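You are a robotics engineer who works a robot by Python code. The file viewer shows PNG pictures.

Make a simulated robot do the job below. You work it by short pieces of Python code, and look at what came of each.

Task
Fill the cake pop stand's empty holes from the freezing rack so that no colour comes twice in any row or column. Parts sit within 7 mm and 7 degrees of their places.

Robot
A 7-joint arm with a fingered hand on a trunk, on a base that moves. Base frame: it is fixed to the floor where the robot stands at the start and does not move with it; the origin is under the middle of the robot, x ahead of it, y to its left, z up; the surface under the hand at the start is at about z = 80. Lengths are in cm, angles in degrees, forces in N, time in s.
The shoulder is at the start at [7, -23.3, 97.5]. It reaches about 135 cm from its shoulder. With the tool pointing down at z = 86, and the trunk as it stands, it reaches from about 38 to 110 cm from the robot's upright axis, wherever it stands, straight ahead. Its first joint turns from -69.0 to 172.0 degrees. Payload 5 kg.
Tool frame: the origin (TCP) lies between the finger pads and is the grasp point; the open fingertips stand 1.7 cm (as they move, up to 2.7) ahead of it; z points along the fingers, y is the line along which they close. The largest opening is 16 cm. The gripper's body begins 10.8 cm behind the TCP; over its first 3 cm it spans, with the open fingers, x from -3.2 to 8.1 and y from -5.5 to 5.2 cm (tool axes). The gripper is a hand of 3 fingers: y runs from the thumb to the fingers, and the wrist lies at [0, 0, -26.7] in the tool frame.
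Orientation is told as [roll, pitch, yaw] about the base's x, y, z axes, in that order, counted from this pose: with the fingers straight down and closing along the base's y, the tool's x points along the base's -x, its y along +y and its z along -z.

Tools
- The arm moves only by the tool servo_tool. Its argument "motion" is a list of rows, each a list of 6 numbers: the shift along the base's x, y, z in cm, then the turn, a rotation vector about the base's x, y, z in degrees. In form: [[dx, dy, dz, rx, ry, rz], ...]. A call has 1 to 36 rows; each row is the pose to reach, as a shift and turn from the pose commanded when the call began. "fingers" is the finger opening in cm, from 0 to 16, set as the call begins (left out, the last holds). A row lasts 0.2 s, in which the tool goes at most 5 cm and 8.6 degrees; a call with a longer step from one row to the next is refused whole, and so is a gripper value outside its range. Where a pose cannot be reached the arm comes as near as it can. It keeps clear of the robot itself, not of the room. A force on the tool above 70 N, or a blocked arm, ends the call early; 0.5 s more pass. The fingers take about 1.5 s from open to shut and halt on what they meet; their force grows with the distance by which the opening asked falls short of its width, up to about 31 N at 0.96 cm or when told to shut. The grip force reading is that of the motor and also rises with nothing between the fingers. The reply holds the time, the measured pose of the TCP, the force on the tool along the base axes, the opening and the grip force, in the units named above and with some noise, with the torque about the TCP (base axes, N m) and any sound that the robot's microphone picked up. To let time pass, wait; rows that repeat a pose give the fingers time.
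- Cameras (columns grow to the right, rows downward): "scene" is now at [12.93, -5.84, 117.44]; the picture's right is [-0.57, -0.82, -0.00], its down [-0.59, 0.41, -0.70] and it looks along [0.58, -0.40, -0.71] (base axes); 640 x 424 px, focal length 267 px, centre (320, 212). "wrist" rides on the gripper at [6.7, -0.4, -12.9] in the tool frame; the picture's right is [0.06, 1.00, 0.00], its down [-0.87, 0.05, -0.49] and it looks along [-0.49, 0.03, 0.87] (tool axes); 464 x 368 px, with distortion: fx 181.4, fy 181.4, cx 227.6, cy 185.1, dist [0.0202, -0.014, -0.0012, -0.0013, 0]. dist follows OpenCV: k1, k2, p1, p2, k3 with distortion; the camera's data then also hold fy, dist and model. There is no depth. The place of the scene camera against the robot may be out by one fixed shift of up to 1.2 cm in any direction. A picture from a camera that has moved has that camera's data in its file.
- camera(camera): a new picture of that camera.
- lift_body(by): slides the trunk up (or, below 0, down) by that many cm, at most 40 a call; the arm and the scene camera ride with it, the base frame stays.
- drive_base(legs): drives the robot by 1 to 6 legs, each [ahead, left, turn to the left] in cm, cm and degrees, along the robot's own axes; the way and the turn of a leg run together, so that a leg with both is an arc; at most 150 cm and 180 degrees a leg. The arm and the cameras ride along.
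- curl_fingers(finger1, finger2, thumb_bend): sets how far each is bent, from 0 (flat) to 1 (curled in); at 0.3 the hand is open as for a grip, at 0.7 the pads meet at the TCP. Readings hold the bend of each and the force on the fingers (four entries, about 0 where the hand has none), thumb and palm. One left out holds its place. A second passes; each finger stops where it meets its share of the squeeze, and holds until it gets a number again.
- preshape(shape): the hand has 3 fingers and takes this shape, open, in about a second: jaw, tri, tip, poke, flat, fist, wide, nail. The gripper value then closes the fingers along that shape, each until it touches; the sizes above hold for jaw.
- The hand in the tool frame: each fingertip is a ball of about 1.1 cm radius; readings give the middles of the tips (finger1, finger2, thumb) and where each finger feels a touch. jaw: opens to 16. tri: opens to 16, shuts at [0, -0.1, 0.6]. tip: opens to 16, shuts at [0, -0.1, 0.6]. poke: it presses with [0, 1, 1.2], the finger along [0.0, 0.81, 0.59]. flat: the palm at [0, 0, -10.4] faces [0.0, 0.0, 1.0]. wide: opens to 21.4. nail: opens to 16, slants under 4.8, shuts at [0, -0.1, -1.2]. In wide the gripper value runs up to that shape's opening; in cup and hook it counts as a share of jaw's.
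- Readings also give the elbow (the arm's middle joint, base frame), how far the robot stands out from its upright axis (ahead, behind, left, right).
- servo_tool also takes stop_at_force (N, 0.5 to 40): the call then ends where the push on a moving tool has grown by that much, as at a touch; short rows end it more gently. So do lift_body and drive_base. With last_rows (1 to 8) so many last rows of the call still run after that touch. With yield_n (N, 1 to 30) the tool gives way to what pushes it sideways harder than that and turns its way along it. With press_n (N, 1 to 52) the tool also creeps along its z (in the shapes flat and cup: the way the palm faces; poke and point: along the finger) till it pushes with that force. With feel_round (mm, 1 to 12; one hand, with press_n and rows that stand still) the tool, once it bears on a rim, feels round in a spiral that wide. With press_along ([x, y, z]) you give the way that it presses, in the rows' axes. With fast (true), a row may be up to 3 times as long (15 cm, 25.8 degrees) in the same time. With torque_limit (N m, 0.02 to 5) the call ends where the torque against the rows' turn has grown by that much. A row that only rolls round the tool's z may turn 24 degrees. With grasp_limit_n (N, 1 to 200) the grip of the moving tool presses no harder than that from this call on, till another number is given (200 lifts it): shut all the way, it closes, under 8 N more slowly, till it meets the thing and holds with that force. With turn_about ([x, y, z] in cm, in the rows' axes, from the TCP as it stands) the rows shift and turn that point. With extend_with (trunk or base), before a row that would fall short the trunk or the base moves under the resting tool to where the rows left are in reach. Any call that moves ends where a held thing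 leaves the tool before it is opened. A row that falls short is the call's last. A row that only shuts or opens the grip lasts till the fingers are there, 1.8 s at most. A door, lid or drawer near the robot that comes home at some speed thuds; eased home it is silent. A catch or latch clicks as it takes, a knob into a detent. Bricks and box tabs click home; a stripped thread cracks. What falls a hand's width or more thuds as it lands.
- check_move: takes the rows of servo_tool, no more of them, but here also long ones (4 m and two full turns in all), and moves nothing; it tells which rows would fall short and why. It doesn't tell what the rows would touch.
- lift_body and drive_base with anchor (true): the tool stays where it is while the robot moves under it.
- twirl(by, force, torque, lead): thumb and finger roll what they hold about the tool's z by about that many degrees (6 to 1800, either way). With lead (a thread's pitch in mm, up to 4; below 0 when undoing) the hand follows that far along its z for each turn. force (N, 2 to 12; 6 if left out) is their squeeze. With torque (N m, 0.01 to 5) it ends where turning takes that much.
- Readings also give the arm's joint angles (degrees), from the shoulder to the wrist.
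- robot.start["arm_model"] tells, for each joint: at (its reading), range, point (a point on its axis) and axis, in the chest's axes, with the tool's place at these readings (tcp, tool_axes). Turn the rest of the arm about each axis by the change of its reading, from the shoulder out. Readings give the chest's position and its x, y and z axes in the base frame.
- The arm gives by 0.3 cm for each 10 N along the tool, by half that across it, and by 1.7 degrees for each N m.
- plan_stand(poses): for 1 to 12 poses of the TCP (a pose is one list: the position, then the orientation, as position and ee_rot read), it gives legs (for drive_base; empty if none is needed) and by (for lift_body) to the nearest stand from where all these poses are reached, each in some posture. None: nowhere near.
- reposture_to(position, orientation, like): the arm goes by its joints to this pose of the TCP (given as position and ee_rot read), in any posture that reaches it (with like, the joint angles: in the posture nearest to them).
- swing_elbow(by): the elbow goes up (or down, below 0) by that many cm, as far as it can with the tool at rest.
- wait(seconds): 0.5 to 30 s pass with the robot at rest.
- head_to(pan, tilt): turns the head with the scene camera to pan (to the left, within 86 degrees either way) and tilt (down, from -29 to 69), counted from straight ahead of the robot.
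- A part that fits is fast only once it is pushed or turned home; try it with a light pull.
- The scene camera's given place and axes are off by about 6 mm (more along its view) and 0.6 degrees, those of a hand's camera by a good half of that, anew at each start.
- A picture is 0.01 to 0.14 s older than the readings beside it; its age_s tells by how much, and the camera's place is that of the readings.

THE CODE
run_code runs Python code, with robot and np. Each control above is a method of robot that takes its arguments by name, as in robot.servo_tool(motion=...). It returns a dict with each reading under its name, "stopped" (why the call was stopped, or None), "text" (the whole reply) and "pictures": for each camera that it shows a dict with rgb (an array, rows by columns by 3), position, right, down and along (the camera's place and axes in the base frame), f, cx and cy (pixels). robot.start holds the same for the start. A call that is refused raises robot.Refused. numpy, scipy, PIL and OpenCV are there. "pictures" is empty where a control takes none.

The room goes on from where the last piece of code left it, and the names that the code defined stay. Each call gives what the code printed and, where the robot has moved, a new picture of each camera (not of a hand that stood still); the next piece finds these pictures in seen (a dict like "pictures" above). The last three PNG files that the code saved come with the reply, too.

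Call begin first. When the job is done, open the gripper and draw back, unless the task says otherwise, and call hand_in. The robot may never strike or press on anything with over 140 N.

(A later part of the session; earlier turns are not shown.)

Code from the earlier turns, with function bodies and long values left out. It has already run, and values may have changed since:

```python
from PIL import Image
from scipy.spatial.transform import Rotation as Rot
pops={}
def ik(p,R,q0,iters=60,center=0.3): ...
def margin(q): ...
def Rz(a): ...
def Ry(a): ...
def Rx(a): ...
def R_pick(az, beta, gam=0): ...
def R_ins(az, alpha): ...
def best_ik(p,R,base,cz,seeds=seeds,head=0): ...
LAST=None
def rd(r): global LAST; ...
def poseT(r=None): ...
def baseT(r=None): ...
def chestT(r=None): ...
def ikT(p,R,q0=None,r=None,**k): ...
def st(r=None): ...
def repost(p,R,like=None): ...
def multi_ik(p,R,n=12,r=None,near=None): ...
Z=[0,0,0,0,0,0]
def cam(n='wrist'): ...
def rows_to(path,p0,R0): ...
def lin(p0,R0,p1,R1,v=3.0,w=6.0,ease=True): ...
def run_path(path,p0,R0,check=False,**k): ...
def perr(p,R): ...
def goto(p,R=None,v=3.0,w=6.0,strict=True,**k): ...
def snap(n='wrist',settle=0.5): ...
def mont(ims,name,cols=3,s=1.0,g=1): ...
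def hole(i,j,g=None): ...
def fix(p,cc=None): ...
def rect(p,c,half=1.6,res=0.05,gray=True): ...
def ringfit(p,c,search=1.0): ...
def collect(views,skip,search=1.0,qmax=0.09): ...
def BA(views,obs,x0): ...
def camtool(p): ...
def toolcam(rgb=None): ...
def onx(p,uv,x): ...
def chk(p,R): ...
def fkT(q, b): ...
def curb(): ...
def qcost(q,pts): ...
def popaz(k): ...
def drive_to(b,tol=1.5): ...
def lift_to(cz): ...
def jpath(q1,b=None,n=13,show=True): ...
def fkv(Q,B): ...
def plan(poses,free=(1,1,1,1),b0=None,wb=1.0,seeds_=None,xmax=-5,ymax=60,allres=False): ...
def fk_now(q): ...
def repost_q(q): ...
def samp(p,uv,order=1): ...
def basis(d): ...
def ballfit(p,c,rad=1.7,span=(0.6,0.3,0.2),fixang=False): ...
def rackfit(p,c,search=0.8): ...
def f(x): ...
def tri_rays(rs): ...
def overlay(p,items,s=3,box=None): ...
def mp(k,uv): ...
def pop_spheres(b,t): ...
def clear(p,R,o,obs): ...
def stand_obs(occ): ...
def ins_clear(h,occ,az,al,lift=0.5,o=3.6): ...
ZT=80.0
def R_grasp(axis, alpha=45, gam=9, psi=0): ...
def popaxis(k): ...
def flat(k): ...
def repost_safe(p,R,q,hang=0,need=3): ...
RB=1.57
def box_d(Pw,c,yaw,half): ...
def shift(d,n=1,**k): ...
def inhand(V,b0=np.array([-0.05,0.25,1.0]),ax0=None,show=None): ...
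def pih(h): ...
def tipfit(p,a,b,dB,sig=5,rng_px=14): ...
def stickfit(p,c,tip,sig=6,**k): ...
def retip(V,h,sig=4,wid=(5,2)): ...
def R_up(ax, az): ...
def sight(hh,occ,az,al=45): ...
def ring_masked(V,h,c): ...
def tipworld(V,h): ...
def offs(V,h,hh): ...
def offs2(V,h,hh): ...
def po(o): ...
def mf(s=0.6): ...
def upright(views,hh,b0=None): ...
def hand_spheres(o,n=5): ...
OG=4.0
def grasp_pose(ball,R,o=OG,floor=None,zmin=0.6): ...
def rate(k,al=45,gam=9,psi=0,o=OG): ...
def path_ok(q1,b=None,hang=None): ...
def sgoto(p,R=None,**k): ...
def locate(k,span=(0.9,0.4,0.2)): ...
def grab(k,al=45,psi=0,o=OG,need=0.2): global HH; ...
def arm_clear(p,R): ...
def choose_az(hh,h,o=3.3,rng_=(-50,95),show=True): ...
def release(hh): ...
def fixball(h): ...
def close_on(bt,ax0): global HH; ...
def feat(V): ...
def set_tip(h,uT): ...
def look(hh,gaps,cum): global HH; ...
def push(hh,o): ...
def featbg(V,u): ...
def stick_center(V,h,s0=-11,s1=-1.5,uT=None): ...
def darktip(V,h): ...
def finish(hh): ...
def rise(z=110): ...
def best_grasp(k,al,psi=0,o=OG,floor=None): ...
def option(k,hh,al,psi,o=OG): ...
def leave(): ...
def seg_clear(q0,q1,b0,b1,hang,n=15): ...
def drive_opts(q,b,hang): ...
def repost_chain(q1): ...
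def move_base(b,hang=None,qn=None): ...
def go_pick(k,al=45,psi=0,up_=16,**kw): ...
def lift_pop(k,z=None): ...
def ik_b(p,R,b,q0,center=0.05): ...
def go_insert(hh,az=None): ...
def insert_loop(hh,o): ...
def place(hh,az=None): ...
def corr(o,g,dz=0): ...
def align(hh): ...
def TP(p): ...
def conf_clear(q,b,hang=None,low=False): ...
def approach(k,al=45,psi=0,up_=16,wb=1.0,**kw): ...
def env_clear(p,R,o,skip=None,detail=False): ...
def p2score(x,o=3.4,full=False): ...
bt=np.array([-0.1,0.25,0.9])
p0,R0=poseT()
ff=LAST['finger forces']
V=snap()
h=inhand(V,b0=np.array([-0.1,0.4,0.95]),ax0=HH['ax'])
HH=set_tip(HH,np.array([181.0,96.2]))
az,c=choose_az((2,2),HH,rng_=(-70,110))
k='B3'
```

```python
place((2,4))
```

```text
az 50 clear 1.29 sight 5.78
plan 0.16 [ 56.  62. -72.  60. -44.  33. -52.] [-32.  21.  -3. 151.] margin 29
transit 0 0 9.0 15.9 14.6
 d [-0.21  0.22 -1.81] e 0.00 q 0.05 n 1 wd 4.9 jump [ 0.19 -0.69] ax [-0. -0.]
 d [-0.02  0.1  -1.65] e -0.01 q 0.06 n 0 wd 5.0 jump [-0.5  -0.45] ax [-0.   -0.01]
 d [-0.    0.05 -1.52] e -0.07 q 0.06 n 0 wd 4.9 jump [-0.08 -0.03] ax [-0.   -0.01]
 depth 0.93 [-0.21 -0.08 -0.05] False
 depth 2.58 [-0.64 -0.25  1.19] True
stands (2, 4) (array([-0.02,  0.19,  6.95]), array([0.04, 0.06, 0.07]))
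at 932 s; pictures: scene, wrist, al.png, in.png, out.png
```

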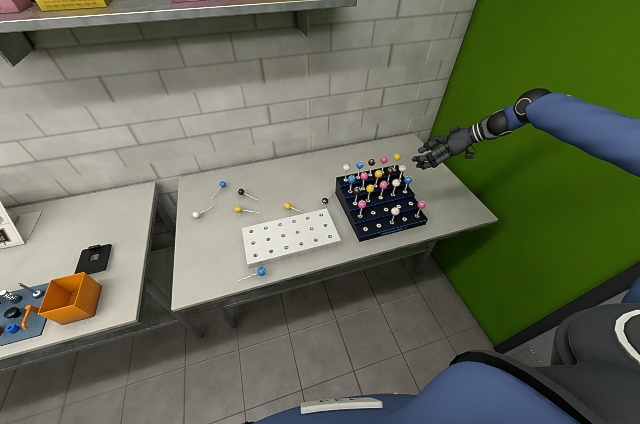

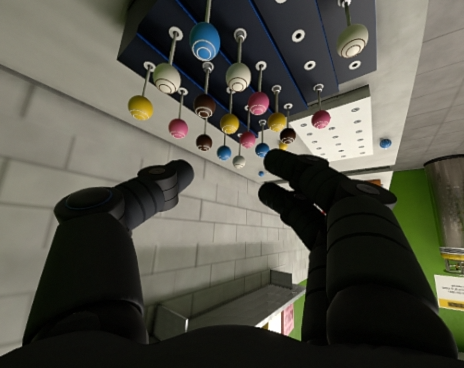

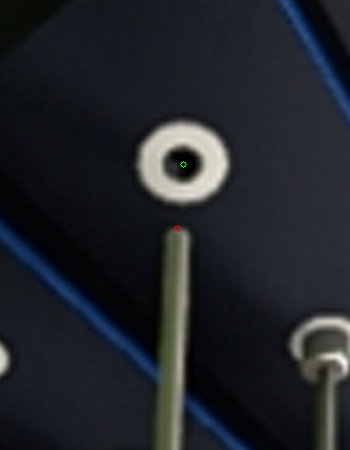

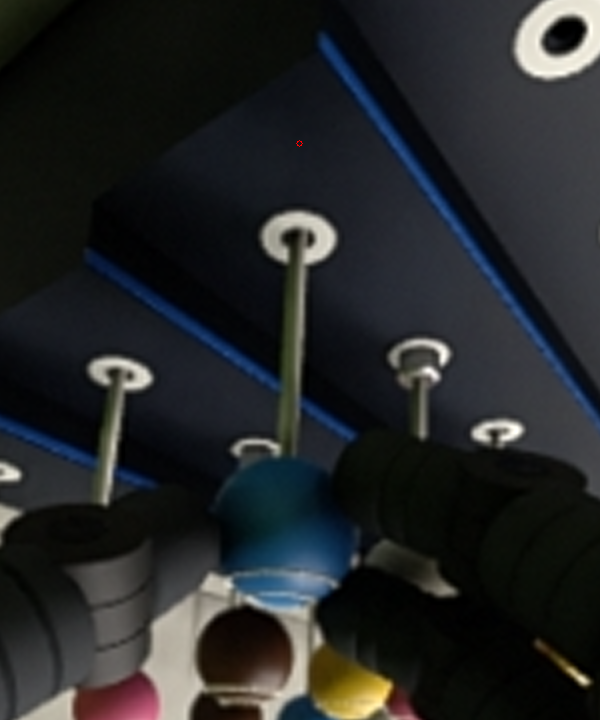

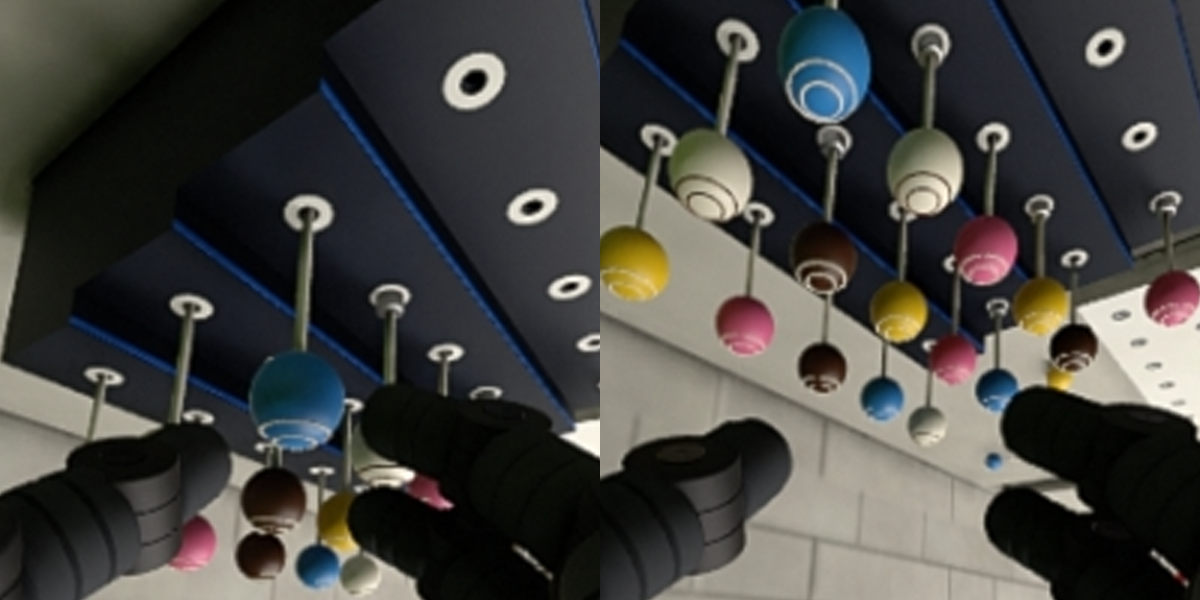

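```python
leave();k='W1'
for al,psi in ((48,0),(54,0),(50,-15),(56,-15)): option(k,(1,1),al,psi);approach(k,al,psi,up_=12,wb=0.4,ymax=85)
```

```text
W1 (1, 1) 48 0 pick 9.14 B1 bz 1.08 arm 48.2 az 25 clear 1.18 sight 1.60
plan 6.70 [  70.   59. -123.   43.  -57.   -6.  -85.] [-43.  85.  44. 151.] margin 17 room 1.3 high 7.9 clear (np.float64(9.13545976222152), 'B1') elbow [ 31.76  53.95 146.95]
W1 (1, 1) 54 0 pick 9.10 B1 bz 1.00 arm 47.4 az 25 clear 1.27 sight 1.30
plan 3.97 [  75.   48. -124.   44.  -58.   -4.  -86.] [-39.  85.  32. 151.] margin 17 room 3.7 high 7.9 clear (np.float64(9.100642869503988), 'B1') elbow [ 32.3   50.14 147.63]
W1 (1, 1) 50 -15 pick 9.88 B1 bz 1.04 arm 47.7 az 45 clear 1.25 sight 0.71
plan 3.92 [  76.   32. -123.   44.  -56.  -13.  -98.] [-38.  85.  17. 151.] margin 21 room 3.0 high 7.9 clear (np.float64(9.880523702357976), 'B1') elbow [ 29.5   47.58 146.97]
W1 (1, 1) 56 -15 pick 9.92 B1 bz 0.94 arm 47.5 az 20 clear 0.99 sight 1.09
plan 1.45 [  77.   28. -123.   45.  -56.   -8.  -99.] [-35.  85.  12. 151.] margin 21 room 5.3 high 7.9 clear (np.float64(9.922221378725244), 'B1') elbow [ 30.16  45.6  147.76]
at 936 s; pictures: scene, wrist
```

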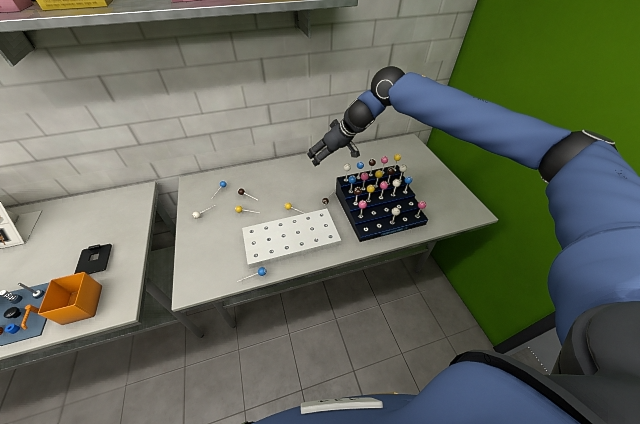

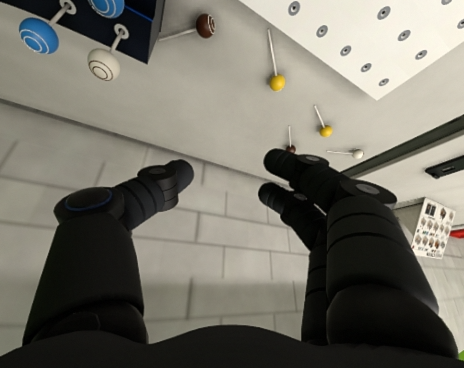

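```python
go_pick(k,54,-5,up_=13,wb=0.6,ymax=85);grab(k,54,-5);lift_pop(k);st()
```

```text
plan 3.71 [  77.   34. -124.   44.  -59.   -7.  -90.] [-36.  85.  19. 151.] margin 17 room 4.0 high 8.9 clear (np.float64(9.35765013762211), 'B1') elbow [ 32.08  47.8  148.42]
Traceback (most recent call last):
  File "code91", line 2, in <module>
    go_pick(k,54,-5,up_=13,wb=0.6,ymax=85);grab(k,54,-5);lift_pop(k);st()
    ~~~~~~~^^^^^^^^^^^^^^^^^^^^^^^^^^^^^^^
  File "code66", line 33, in go_pick
    move_base(b,None,qs[1])
    ~~~~~~~~~^^^^^^^^^^^^^^
  File "code66", line 24, in move_base
    else: raise RuntimeError('no safe transit')
          ^^^^^^^^^^^^^^^^^^^^^^^^^^^^^^^^^^^^^
RuntimeError: no safe transit
at 936 s; pictures: none, as the robot has not moved
```

```python
R,pg,qs,b=approach(k,54,-5,13,wb=0.6,ymax=85)
q=np.array(LAST['joint angles']);cb=curb()
for qi in [q]+[np.r_[c,qs[1][6]] for c in [(98,24,-114,108,-57,3),(75,50,-85,115,-55,-15),(105,20,-118,100,-60,20)]]:
    print(seg_clear(q,qi,cb,cb,None),drive_opts(qi,b,None),seg_clear(qi,qs[1],b,b,None),fkT(qi,b)[0])
    print(np.array([fkT(qi+(qs[1]-qi)*s,b)[0] for s in (0.25,0.5,0.75)]))
```

```text
plan 3.71 [  77.   34. -124.   44.  -59.   -7.  -90.] [-36.  85.  19. 151.] margin 17 room 4.0 high 8.9 clear (np.float64(9.35765013762211), 'B1') elbow [ 32.08  47.8  148.42]
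13.116799433744363 (np.float64(13.116799433744363), 0) -6.743292130660062 [ 57.34  89.89 113.25]
[[ 59.59  84.69 102.24]
 [ 62.43  75.52  94.56]
 [ 66.41  63.1   91.84]]
13.116799433744363 (np.float64(5.9847154925499995), 0) -3.7993017132842466 [ 28.57 108.68 105.79]
[[ 44.14 100.48 101.22]
 [ 57.3   86.93  97.44]
 [ 66.68  69.2   95.25]]
13.116799433744363 (np.float64(8.259634132605163), 0) -7.554782462019825 [ 39.17  98.82 109.08]
[[48.29 90.54 99.44]
 [56.73 78.66 92.94]
 [64.53 64.25 91.24]]
13.116799433744363 (np.float64(11.549662244791142), 0) -2.349752391994353 [ 32.03 108.02 111.2 ]
[[ 46.6  100.56 106.29]
 [ 58.98  87.48 101.39]
 [ 67.61  69.74  97.39]]
at 936 s; pictures: none, as the robot has not moved
```

```python
def go_pick2(k,al=45,psi=0,up_=13,zh=113,off=(0,0),**kw):
    R,pg,qs,b=approach(k,al,psi,up_,**kw)
    rv=np.cross(R[:,2],[0,0,-1.]);a=np.arcsin(np.linalg.norm(rv));rv*=a/(np.linalg.norm(rv)+1e-9);ph=np.r_[pg[:2]+off,zh];best=None
    for f_ in (0,0.5,1.0,1.4):
        Rh=Rot.from_rotvec(rv*f_).as_matrix()@R;q,e=ik_b(ph,Rh,b,qs[1],0.1);m=min(margin(q),18)-f_ if e<0.2 else -99
        if best is None or m>best[0]: best=(m,Rh,q)
    m,Rh,q=best;print('high',np.round(q),m,seg_clear(q,qs[1],b,b,None))
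    assert seg_clear(q,qs[1],b,b,None)>3
    move_base(b,None,q);repost_safe(ph,Rh,q,need=2)
    sgoto(pg+[0,0,up_],R);st()
    sgoto(pg-R[:,2]*3+[0,0,4],R,fingers=5.5)
    return locate(k)
go_pick2(k,54,-5,up_=13,off=(-6,0),wb=0.6,ymax=85);grab(k,54,-5);lift_pop(k);st()
```

```text
plan 3.71 [  77.   34. -124.   44.  -59.   -7.  -90.] [-36.  85.  19. 151.] margin 17 room 4.0 high 8.9 clear (np.float64(9.35765013762211), 'B1') elbow [ 32.08  47.8  148.42]
high [ 105.   53. -127.   61.  -72.   31. -101.] 10.956258168589462 7.921452305030007
transit 0 0 9.0 13.1 5.8
t 947.2 p [71.4  48.91 95.42] z [ 0.18 -0.44 -0.88] x [ 0.57 -0.68  0.46] q [  88.   41. -123.   59.  -68.  -11.  -87.] F [ 0.42 -0.57  0.1 ] op 5.31 0.0 stop None
locate W1 [70.5  48.04 81.57] moved [-0.82 -0.32  0.02] R 1.59 L 9.64 n 58 30
clear (np.float64(9.717421513029638), 'B1') bt [-0.1   0.3   0.94]
fine [-0.06 -0.09 -0.96] 57
touch at 0.01 [None, None, [-0.73, -3.65, 1.91]] [0.0, 0.0, 0.1, 0.1, 1.1, 0.0]
grip 2.24 [1.7, 2.1, 0.0, 0.0, 3.9, 0.0] [[0.89, 1.47, 0.81], [-1.0, 1.58, 0.83], [-0.02, -1.33, 0.7]]
B [-0.2   0.51  0.92] T [7.58 1.03 6.44] uv [241.45  69.97] al 54.7 R 1.62 nb 44 inl 30 g 5.8
heights 80.31303900656731 81.57367324654035
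B [-0.12  0.51  0.95] T [7.6  1.06 6.88] uv [241.45  69.97] al 52.6 R 1.62 nb 44 inl 30 g 5.8
t 959.8 p [70.52 48.57 96.51] z [ 0.18 -0.43 -0.88] x [ 0.59 -0.67  0.45] q [  88.   44. -118.   62.  -70.  -15.  -89.] F [-0.28  0.28 -1.1 ] op 2.29 5.2 stop None
at 960 s; pictures: scene, wrist, loc.png, grip.png
```

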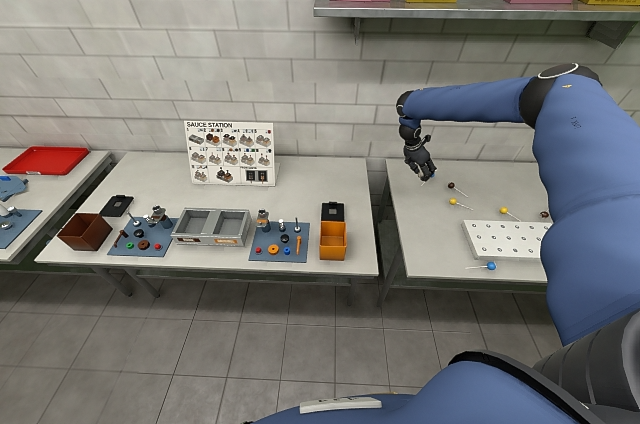

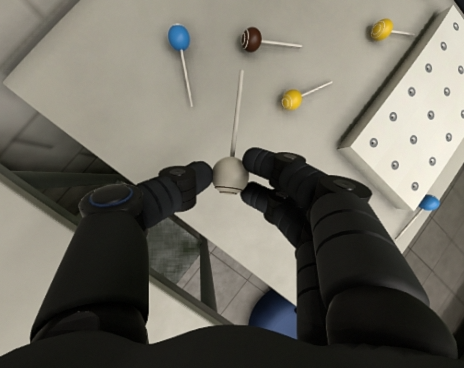

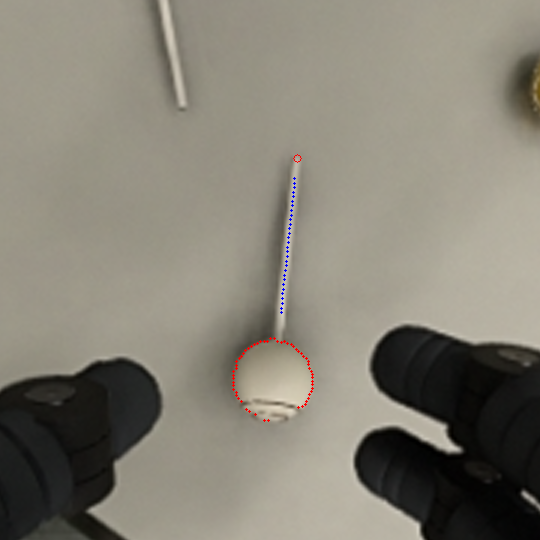

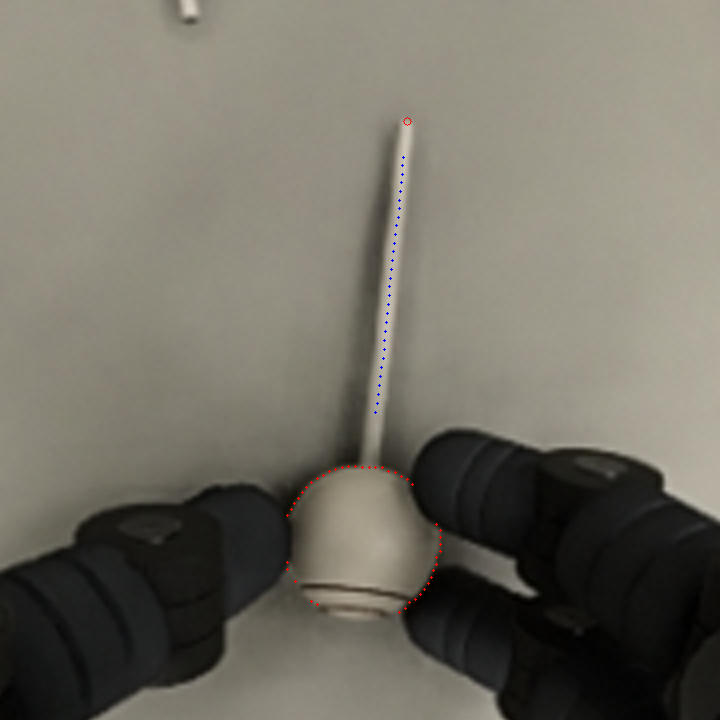

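```python
rise(113);st();place((1,1))
```

```text
t 962.7 p [ 70.39  48.57 112.9 ] z [-0.05  0.13 -0.99] x [ 0.63 -0.76 -0.14] q [ 101.   48. -122.   50.  -76.   29. -108.] F [ 0.92 -0.08 -0.1 ] op 2.29 5.5 stop None
az 25 clear 1.24 sight 1.12
plan 0.14 [  4.  59. -11.  92. -38.  -3. -41.] [-32.  33.  -2. 149.] margin 35
transit 3 0 3.7 6.9 14.5
 d [-0.27 -0.04 -2.04] e 0.00 q 0.06 n 0 wd 4.9 jump [-0.33  0.98] ax [0.01 0.01]
 d [-0.07 -0.07 -1.69] e 0.02 q 0.06 n 1 wd 4.8 jump [0.01 0.02] ax [0.01 0.01]
 d [ 0.06 -0.01 -1.35] e 0.02 q 0.05 n 1 wd 4.7 jump [0.86 0.2 ] ax [0.01 0.01]
 depth 0.86 [-0.16 -0.15 -0.42] False
 depth 2.81 [-0.21  0.27  0.53] True
stands (1, 1) (array([ 0.02, -0.23,  7.03]), array([0.03, 0.04, 0.02]))
at 1005 s; pictures: scene, wrist, al.png, in.png, out.png
```

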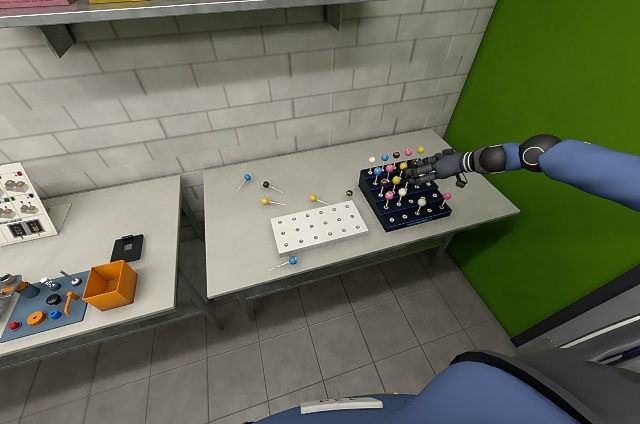

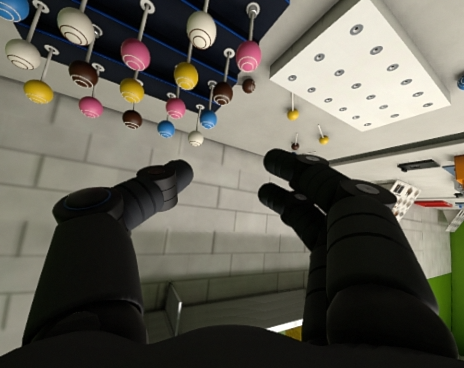

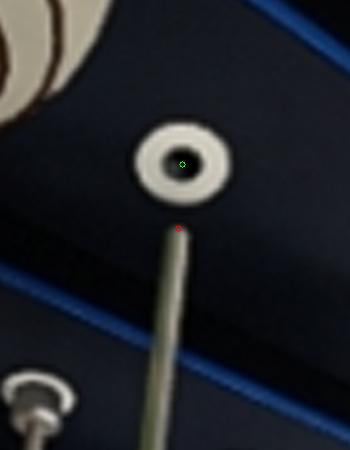

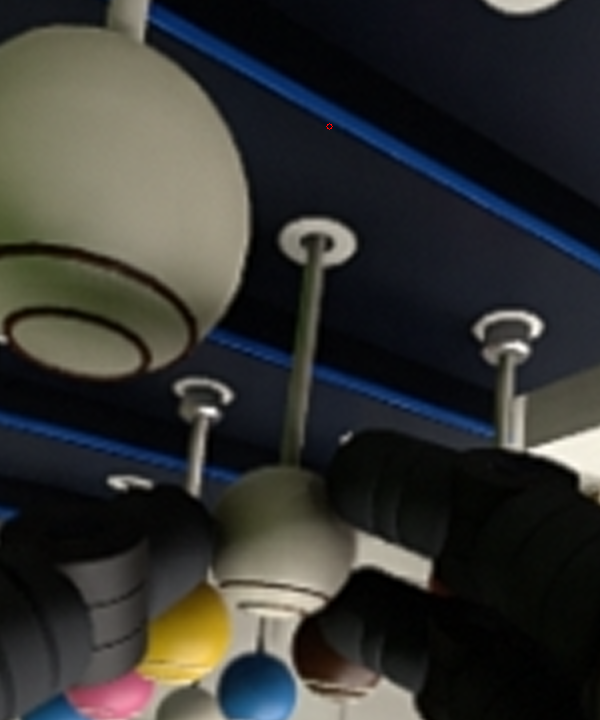

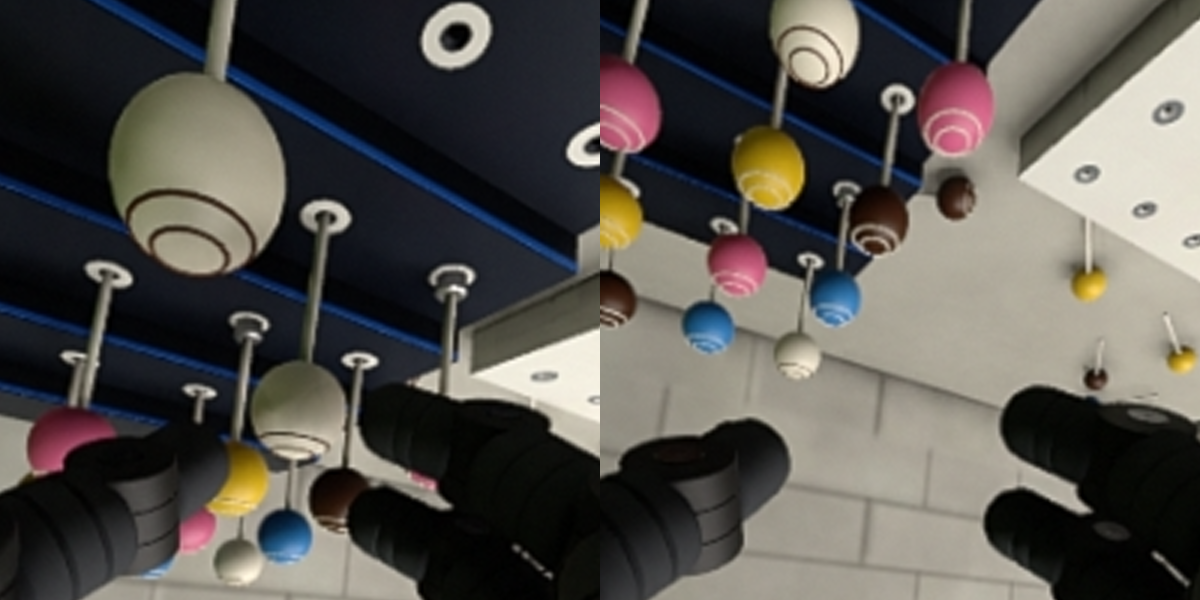

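```python
leave();k='B1'
def relay_plan(k,al,psi,xy,az,b0=None,wb=0.6,zup=8,**kw):
    R,pg,bt=best_grasp(k,al,psi);dR=Rz((az-popaz(k)+180)%360-180);R2=dR@R;p2=np.r_[xy,ZT+RB]-R2@bt
    ps=[(pg,R),(pg+[0,0,zup+6],R),(p2+[0,0,zup],R2),(p2,R2)]
    res=plan(ps,wb=wb,allres=True,b0=b0,**kw)
    res=[(c+max(0,6-min(conf_clear(q,b,low=True) for q in qs)),qs,b) for c,qs,b in res];c,qs,b=min(res,key=lambda r:r[0])
    print('plan %.2f'%c,np.round(qs),np.round(b),'margin',[int(margin(q)) for q in qs],'room',[round(conf_clear(q,b,low=True),1) for q in qs],env_clear(pg,R,OG,k),env_clear(p2,R2,OG,k))
    return R,pg,qs,b
R,pg,qs,b=relay_plan('B1',81,0,(68,42),90,xmax=-7)
```

```text
plan 2.32 [[  79.   34. -123.   44.  -54.   20.   77.]
 [  92.   39. -126.   58.  -60.   20.   81.]
 [  88.   51. -119.   92.  -58.   -2.  149.]
 [  79.   49. -115.   86.  -55.   -5.  145.]] [-16.  60.  18. 151.] margin [24, 20, 23, 26] room [np.float64(7.4), np.float64(7.0), np.float64(16.2), np.float64(14.7)] (np.float64(4.625721983804269), 'N1') (np.float64(7.995641759457847), 'Y1')
at 1008 s; pictures: scene, wrist
```

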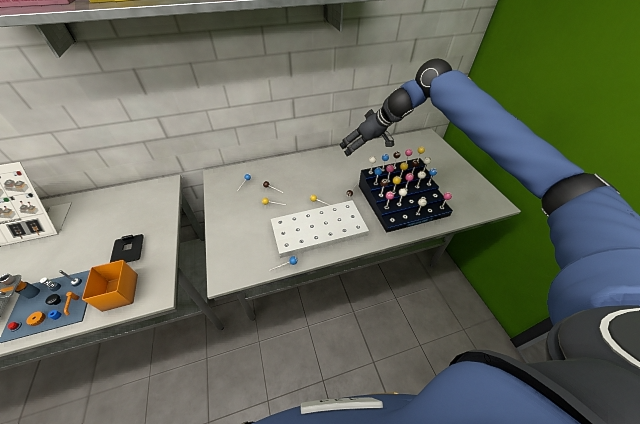

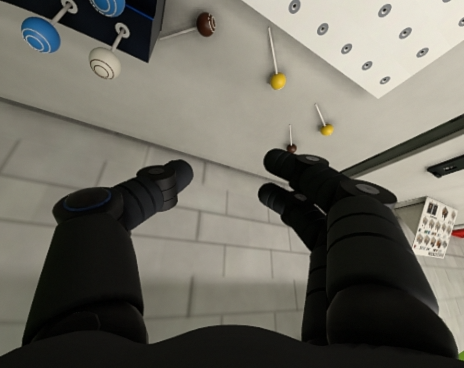

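```python
def room(): return round(conf_clear(np.array(LAST['joint angles']),curb(),low=True),1)
def steps_to(p,R,n=3,**kw):
    p0,R0=poseT()
    for pp,RR in lin(p0,R0,np.array(p,float),R,np.linalg.norm(p-p0)/n+0.01,180,False):
        sgoto(pp,RR,**kw);rm=room();print(' at',poseT()[0],'room',rm,np.round(LAST['joint angles']));assert rm>3.5
ph=np.array([66,36,110.]);q,e=ik_b(ph,R,b,qs[1],0.1);print(np.round(q),e)
move_base(b,None,q);repost_safe(ph,R,q,need=2)
sgoto([72,36,96],R);steps_to(pg+[0,0,7],R,3,fingers=5.5)
locate(k);st()
```

```text
[ 107.   60. -122.  103.  -72.    6.   99.] 7.041223605959257e-09
transit 0 0 9.0 6.2 5.8
 at [77.24 36.05 93.8 ] room 11.5 [  95.   49. -124.   81.  -60.    9.   90.]
 at [82.5  36.05 91.38] room 11.4 [  94.   44. -127.   70.  -58.   14.   86.]
 at [87.89 35.8  88.97] room 7.3 [  91.   39. -126.   57.  -59.   20.   81.]
locate B1 [87.81 35.97 81.57] moved [-0.28 -0.14  0.02] R 1.52 L 9.69 n 57 30
t 1022.3 p [87.84 35.96 88.89] z [-0.01  0.01 -1.  ] x [-0.77  0.64  0.01] q [  91.   39. -126.   58.  -59.   19.   81.] F [ 0.49 -0.07  0.3 ] op 5.48 0.0 stop None
at 1022 s; pictures: scene, wrist, loc.png
```

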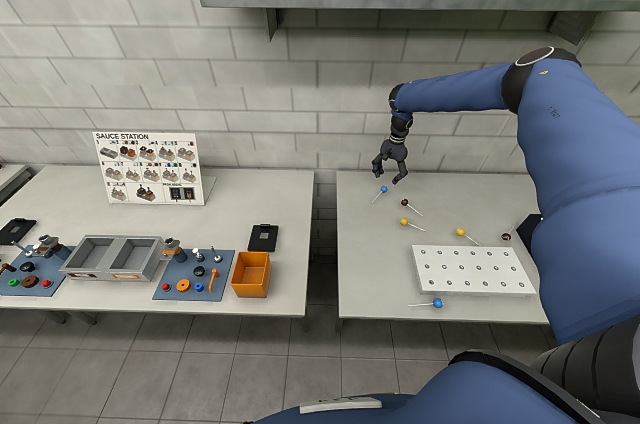

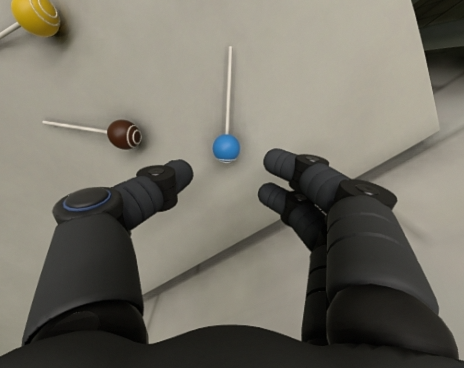

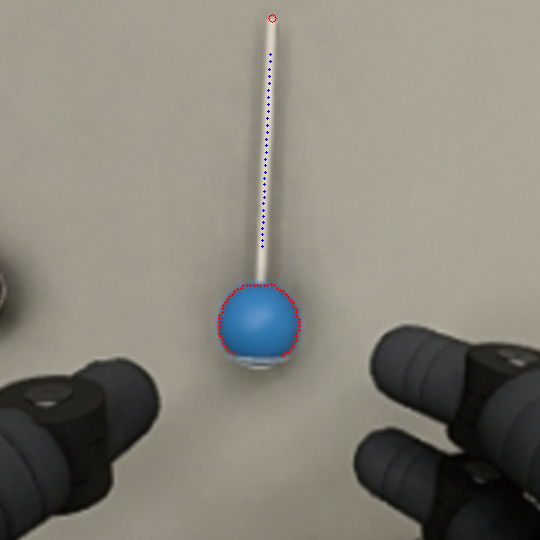

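```python
def lay(k,xy,az,zup=6):
    p0,R0=poseT();zg=p0[2];B=R0@HH['B'];dR=Rz((az-popaz(k)+180)%360-180);R2=dR@R0;p2=np.r_[np.array(xy)-(dR@B)[:2],zg]
    shift([0,0,2],4);sgoto(p0+[0,0,zup],R0);ff=LAST['finger forces'];assert min(ff[0],ff[1],ff[4])>0.5,ff
    sgoto(p2+[0,0,zup],R2);print('room',room())
    goto(p2+[0,0,0.9],R2,v=1.5)
    r=shift([0,0,-1.05],10,stop_at_force=2.5);print('down to %.2f'%(poseT()[0][2]-zg),r['stopped'] is not None,mf())
    assert poseT()[0][2]-zg<0.35
    shift([0,0,0.05],1);rd(robot.servo_tool(motion=[Z]*5,fingers=4.6));shift([0,0,3],6);goto(poseT()[0]+[0,0,4],fingers=5.5)
    d=dR@(pops[k]['tip']-pops[k]['ball']);b_=np.r_[xy,ZT+RB];pops[k]=dict(ball=b_,tip=b_+d)
    return locate(k)
grab(k,81);lay(k,(68,42),90);st()
```

```text
clear (np.float64(4.391104711751533), 'N1') bt [-0.1  0.3  0.6]
fine [-0.05  0.28 -0.63] 58
touch at -0.23 [None, None, [-0.71, -3.58, 1.88]] [0.1, 0.1, 0.1, 0.0, 0.6, 0.0]
grip 2.29 [1.7, 2.4, 0.1, 0.0, 4.2, 0.0] [[0.93, 1.42, 0.47], [-1.14, 1.67, 0.56], [-0.11, -1.36, 0.48]]
B [-0.39  0.6   0.47] T [9.13 0.61 1.31] uv [242.79  33.48] al 84.9 R 1.54 nb 44 inl 30 g 7.7
heights 80.7672323909006 81.4758250442413
B [-0.1   0.6   0.47] T [9.39 0.68 2.71] uv [242.79  33.48] al 76.7 R 1.54 nb 44 inl 30 g 7.7
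room 15.6
down to 0.03 False [0.06 0.15 0.64]
locate B1 [67.86 41.91 81.57] moved [-0.14 -0.09  0.  ] R 1.51 L 9.61 n 58 30
t 1047.4 p [67.39 41.92 88.95] z [-0.    0.01 -1.  ] x [-0.    1.    0.01] q [  86.   54. -110.   95.  -67.   -5.  148.] F [-0.21  0.5  -0.9 ] op 5.37 0.0 stop None
at 1047 s; pictures: scene, wrist, grip.png, loc.png
```

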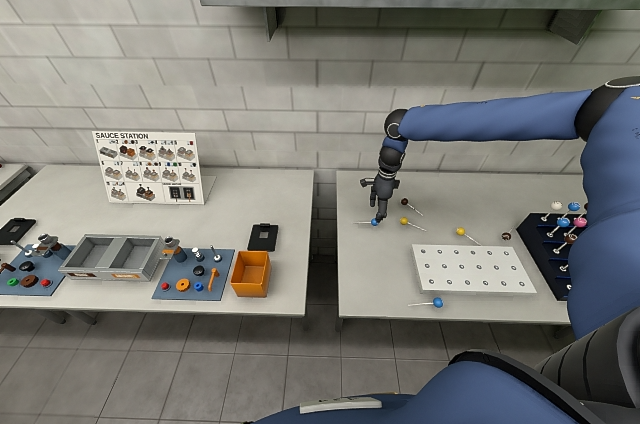

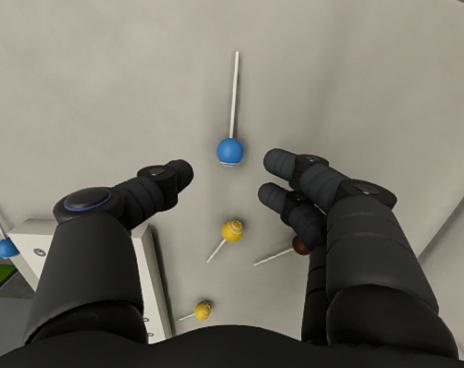

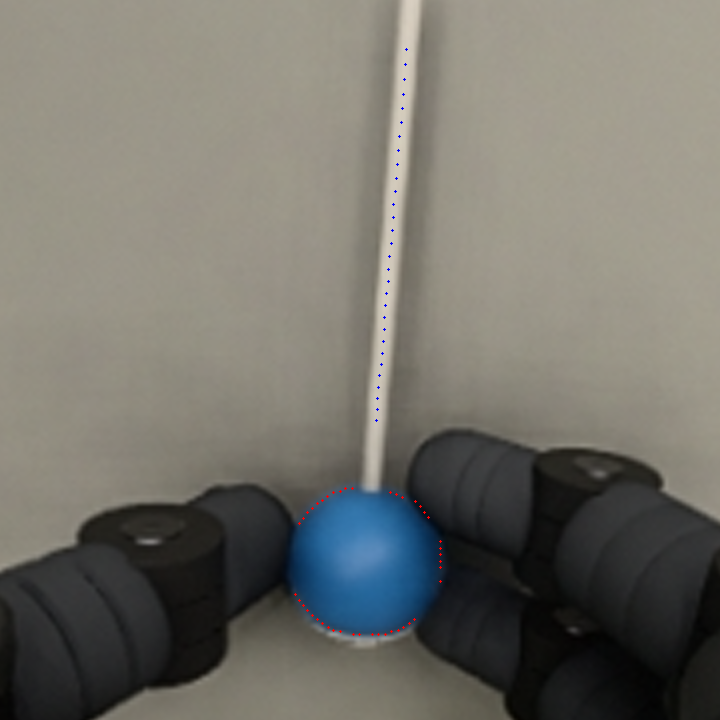

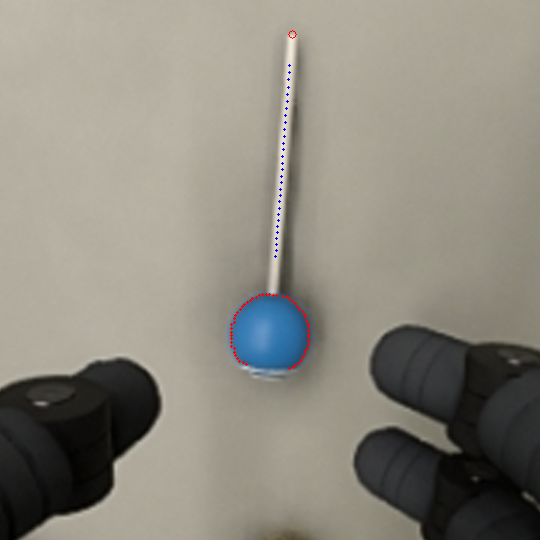

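```python
for al,psi in ((45,0),(45,-10),(45,10),(50,0),(50,10)): option(k,(1,2),al,psi)
sgoto([64,38,110]);go_pick(k,46,0,up_=16,wb=0.6);grab(k,46,0);lift_pop(k);st()
```

```text
B1 (1, 2) 45 0 pick 5.84 Y1 bz 1.10 arm 34.3 az 20 clear 0.86 sight 0.68
B1 (1, 2) 45 -10 pick 6.49 Y1 bz 1.08 arm 34.8 az 70 clear 0.57 sight 4.44
B1 (1, 2) 45 10 pick 5.19 Y1 bz 1.12 arm 33.7 az 30 clear 0.98 sight 1.17
B1 (1, 2) 50 0 pick 6.38 Y1 bz 1.03 arm 36.3 az 25 clear 0.38 sight 1.13
B1 (1, 2) 50 10 pick 5.68 Y1 bz 1.04 arm 35.7 az 30 clear 0.72 sight 1.17
plan 0.24 [ 50.  52. -74.  81. -46.   9. 113.] [-16.  60.   8. 151.] margin 29 room 21.6 high 11.9 clear (np.float64(5.977324228883266), 'Y1') elbow [ 28.7   -3.79 134.83]
transit 0 0 9.0 11.0 11.9
locate B1 [67.78 41.83 81.57] moved [-0.08 -0.09  0.  ] R 1.50 L 9.68 n 60 30
clear (np.float64(5.91200941496376), 'Y1') bt [-0.1   0.3   1.08]
fine [-0.03 -0.16 -0.92] 56
touch at 0.07 None [0.0, 0.0, 0.0, 0.1, 0.2, 0.0]
grip 2.36 [1.8, 1.6, 0.0, 0.0, 3.5, 0.0] [[1.11, 1.51, 0.83], [-0.91, 1.42, 0.83], [-0.07, -1.33, 0.69]]
B [-0.    0.46  1.07] T [6.97 0.32 7.59] uv [232.62  77.58] al 46.9 R 1.52 nb 51 inl 30 g 6.3
heights 80.45507170626536 81.72156737684503
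B [-0.06  0.46  1.06] T [6.98 0.33 7.8 ] uv [232.62  77.58] al 46.2 R 1.52 nb 51 inl 30 g 6.3
t 1074.2 p [67.54 41.07 96.6 ] z [ 0.12  0.58 -0.81] x [-0.11  0.81  0.57] q [ 58.  58. -72.  93. -53.   7. 122.] F [ 0.21 -0.07 -1.1 ] op 2.36 4.0 stop None
at 1074 s; pictures: scene, wrist, loc.png, grip.png
```

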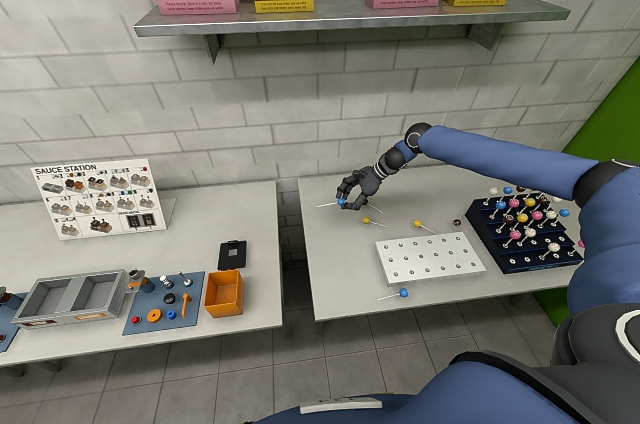

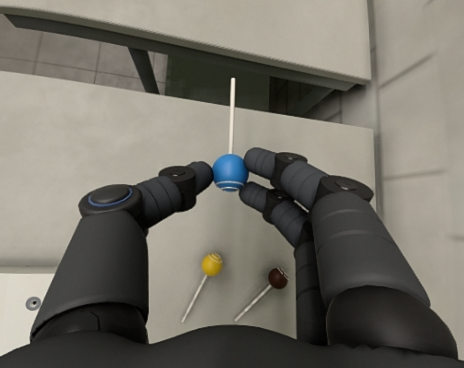

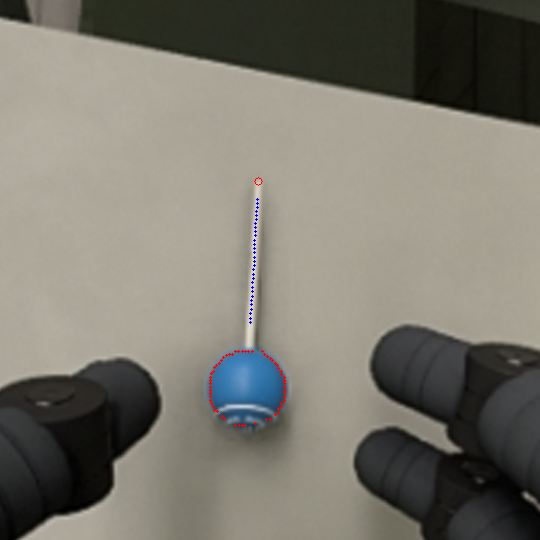

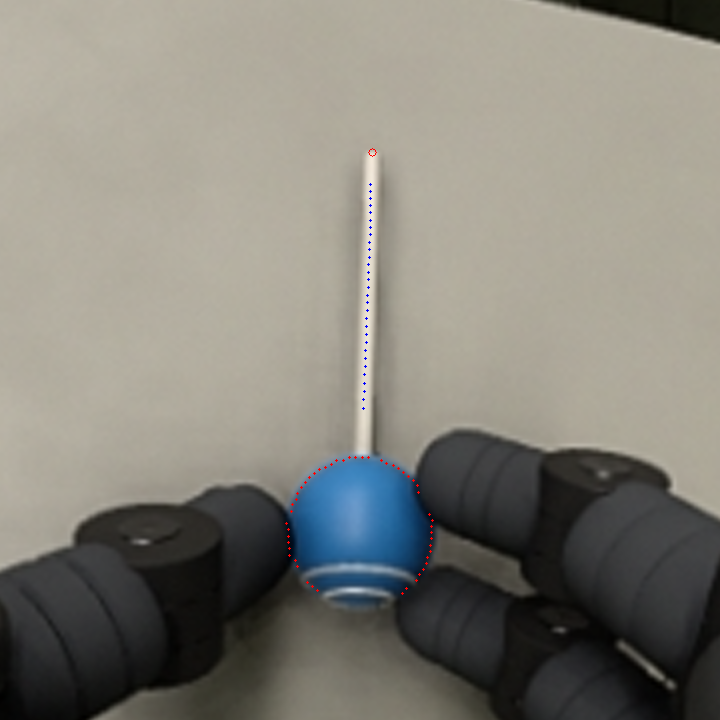

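```python
rise(113);place((1,2))
```

```text
az 25 clear 0.65 sight 1.11
plan 0.13 [ 12.  60. -18.  87. -42.  -4. -35.] [-33.  29.  -2. 151.] margin 29
transit 0 0 9.0 13.8 14.4
 d [-0.33  0.11 -2.07] e 0.00 q 0.05 n 3 wd 4.5 jump [0.53 2.31] ax [0.02 0.02]
 d [ 0.16  0.29 -1.84] e -0.03 q 0.05 n 3 wd 4.3 jump [-1.33 -3.24] ax [-0.03 -0.03]
 d [ 0.16  0.16 -1.58] e 0.01 q 0.05 n 3 wd 4.3 jump [-0.13 -0.02] ax [ 0.   -0.01]
 d [ 0.02 -0.01 -1.58] e 0.01 q 0.05 n 3 wd 4.3 jump [0.06 0.04] ax [ 0.   -0.01]
 depth 0.88 [-0.13 -0.32 -0.06] False
 depth 2.60 [ 0.33 -0.22  0.81] True
stands (1, 2) (array([0.18, 0.31, 6.99]), array([0.05, 0.09, 0.04]))
at 1115 s; pictures: scene, wrist, al.png, in.png, out.png
```

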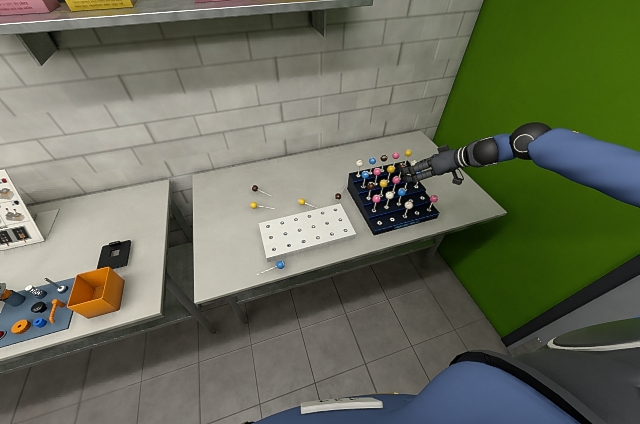

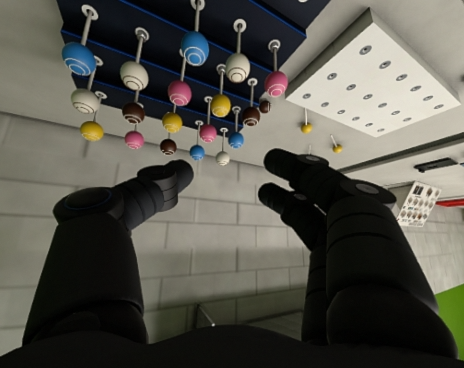

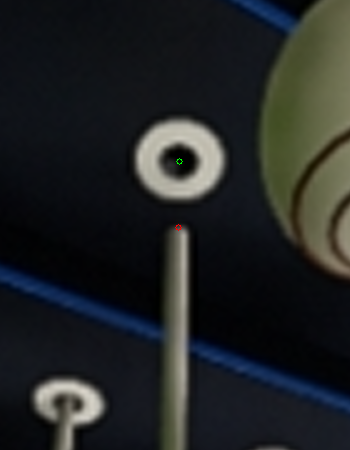

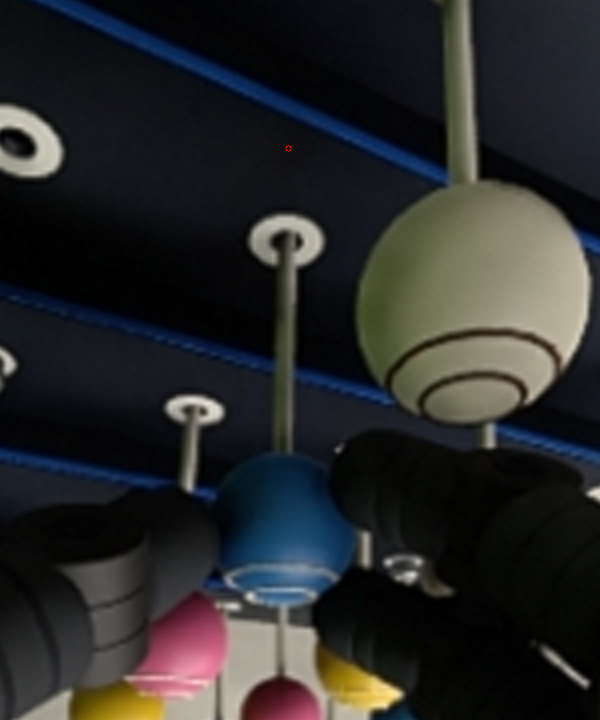

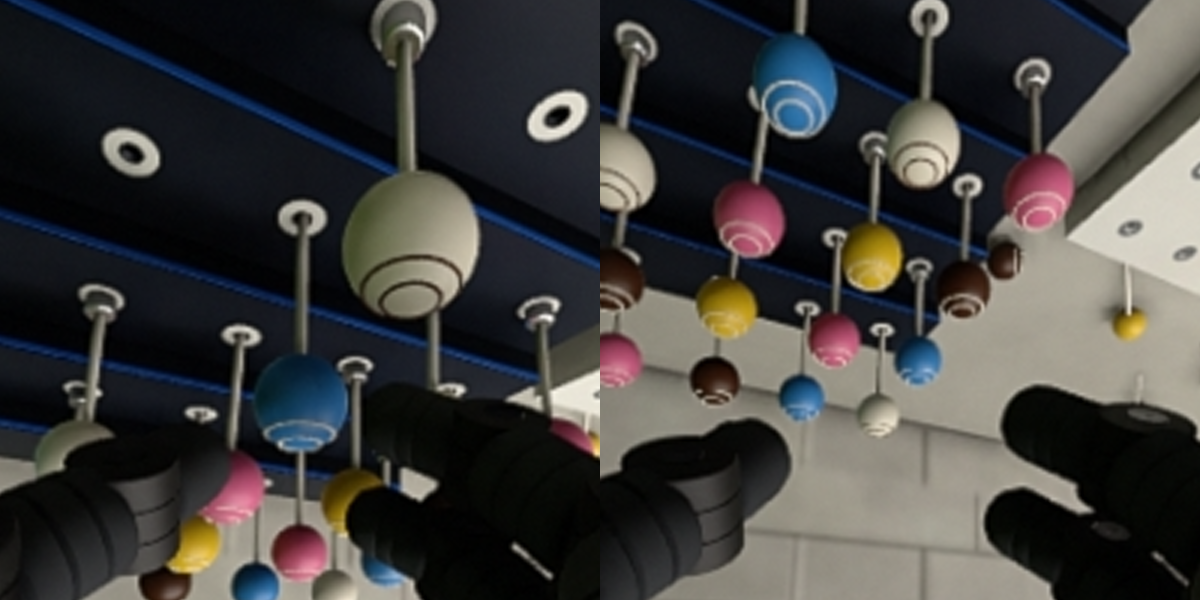

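```python
leave();k='Y3'
for al,psi in ((52,0),(56,0),(56,10)): option(k,(1,3),al,psi);approach(k,al,psi,up_=12,wb=0.4)
```

```text
Y3 (1, 3) 52 0 pick 2.98 rack bz 1.00 arm 30.2 az 25 clear 1.24 sight 1.39
plan 5.35 [  84.   25. -132.   75.  -65.   30.   31.] [ -5. -10.  38. 151.] margin 12 room 4.4 high 4.4 clear (np.float64(2.9773077084628854), 'rack') elbow [ 70.09 -12.42 153.58]
Y3 (1, 3) 56 0 pick 2.92 rack bz 0.94 arm 29.3 az 25 clear 1.30 sight 1.22
plan 3.74 [  85.   23. -131.   76.  -64.   25.   33.] [ -5. -10.  34. 151.] margin 14 room 5.1 high 5.1 clear (np.float64(2.9200060949317868), 'rack') elbow [ 69.31 -14.77 153.89]
Y3 (1, 3) 56 10 pick 3.00 rack bz 0.97 arm 27.6 az 25 clear 1.51 sight 1.77
plan 4.04 [  84.   25. -130.   75.  -63.   29.   40.] [ -5. -13.  36. 151.] margin 15 room 4.5 high 4.5 clear (np.float64(2.995180854150173), 'rack') elbow [ 70.   -16.64 153.08]
at 1119 s; pictures: scene, wrist
```

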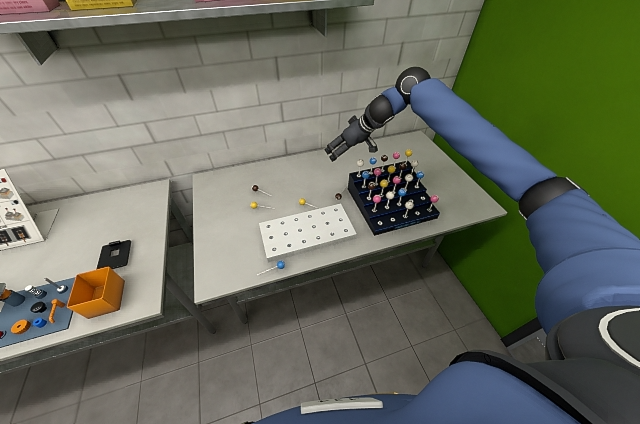

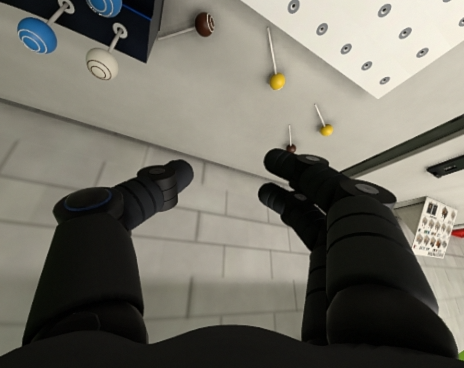

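```python
R,pg,qs,b=relay_plan('Y3',81,0,(69,8),100,xmax=-8,wb=0.5)
relay_plan('N1',81,0,(74,42),100,xmax=-8,wb=0.5);relay_plan('Y1',81,0,(66,28),100,xmax=-8,wb=0.5);
```

```text
plan 2.80 [[  83.   18. -123.   78.  -55.    1.   10.]
 [  96.   19. -126.   89.  -57.    7.   17.]
 [  89.   18. -122.   79.  -57.    6.  141.]
 [  83.   17. -122.   72.  -54.    4.  137.]] [-15.  20.  -2. 151.] margin [23, 21, 24, 24] room [np.float64(25.4), np.float64(18.2), np.float64(19.9), np.float64(23.4)] (np.float64(1.85283962287496), 'rack') (np.float64(5.142962783367791), 'rack')
plan 3.47 [[  82.   20. -123.   62.  -55.   10.   -2.]
 [  95.   23. -126.   73.  -58.   14.    4.]
 [  89.   17. -122.   79.  -57.    6.  143.]
 [  83.   16. -122.   72.  -54.    4.  140.]] [-10.  50.  -0. 151.] margin [23, 20, 24, 24] room [np.float64(15.1), np.float64(9.3), np.float64(15.5), np.float64(14.9)] (np.float64(4.868800310367755), 'Y1') (np.float64(8.626000933550861), 'Y1')
plan 3.59 [[  83.   23. -123.   78.  -55.    1.  -13.]
 [  96.   26. -126.   88.  -58.    7.   -7.]
 [  90.   30. -122.   90.  -57.    1.  137.]
 [  83.   28. -122.   84.  -54.   -2.  134.]] [-12.  51.  -3. 151.] margin [24, 21, 24, 24] room [np.float64(23.9), np.float64(14.8), np.float64(21.0), np.float64(25.9)] (np.float64(4.6658734890145865), 'N1') (np.float64(2.9673659325579975), 'rack')
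at 1119 s; pictures: none, as the robot has not moved
```

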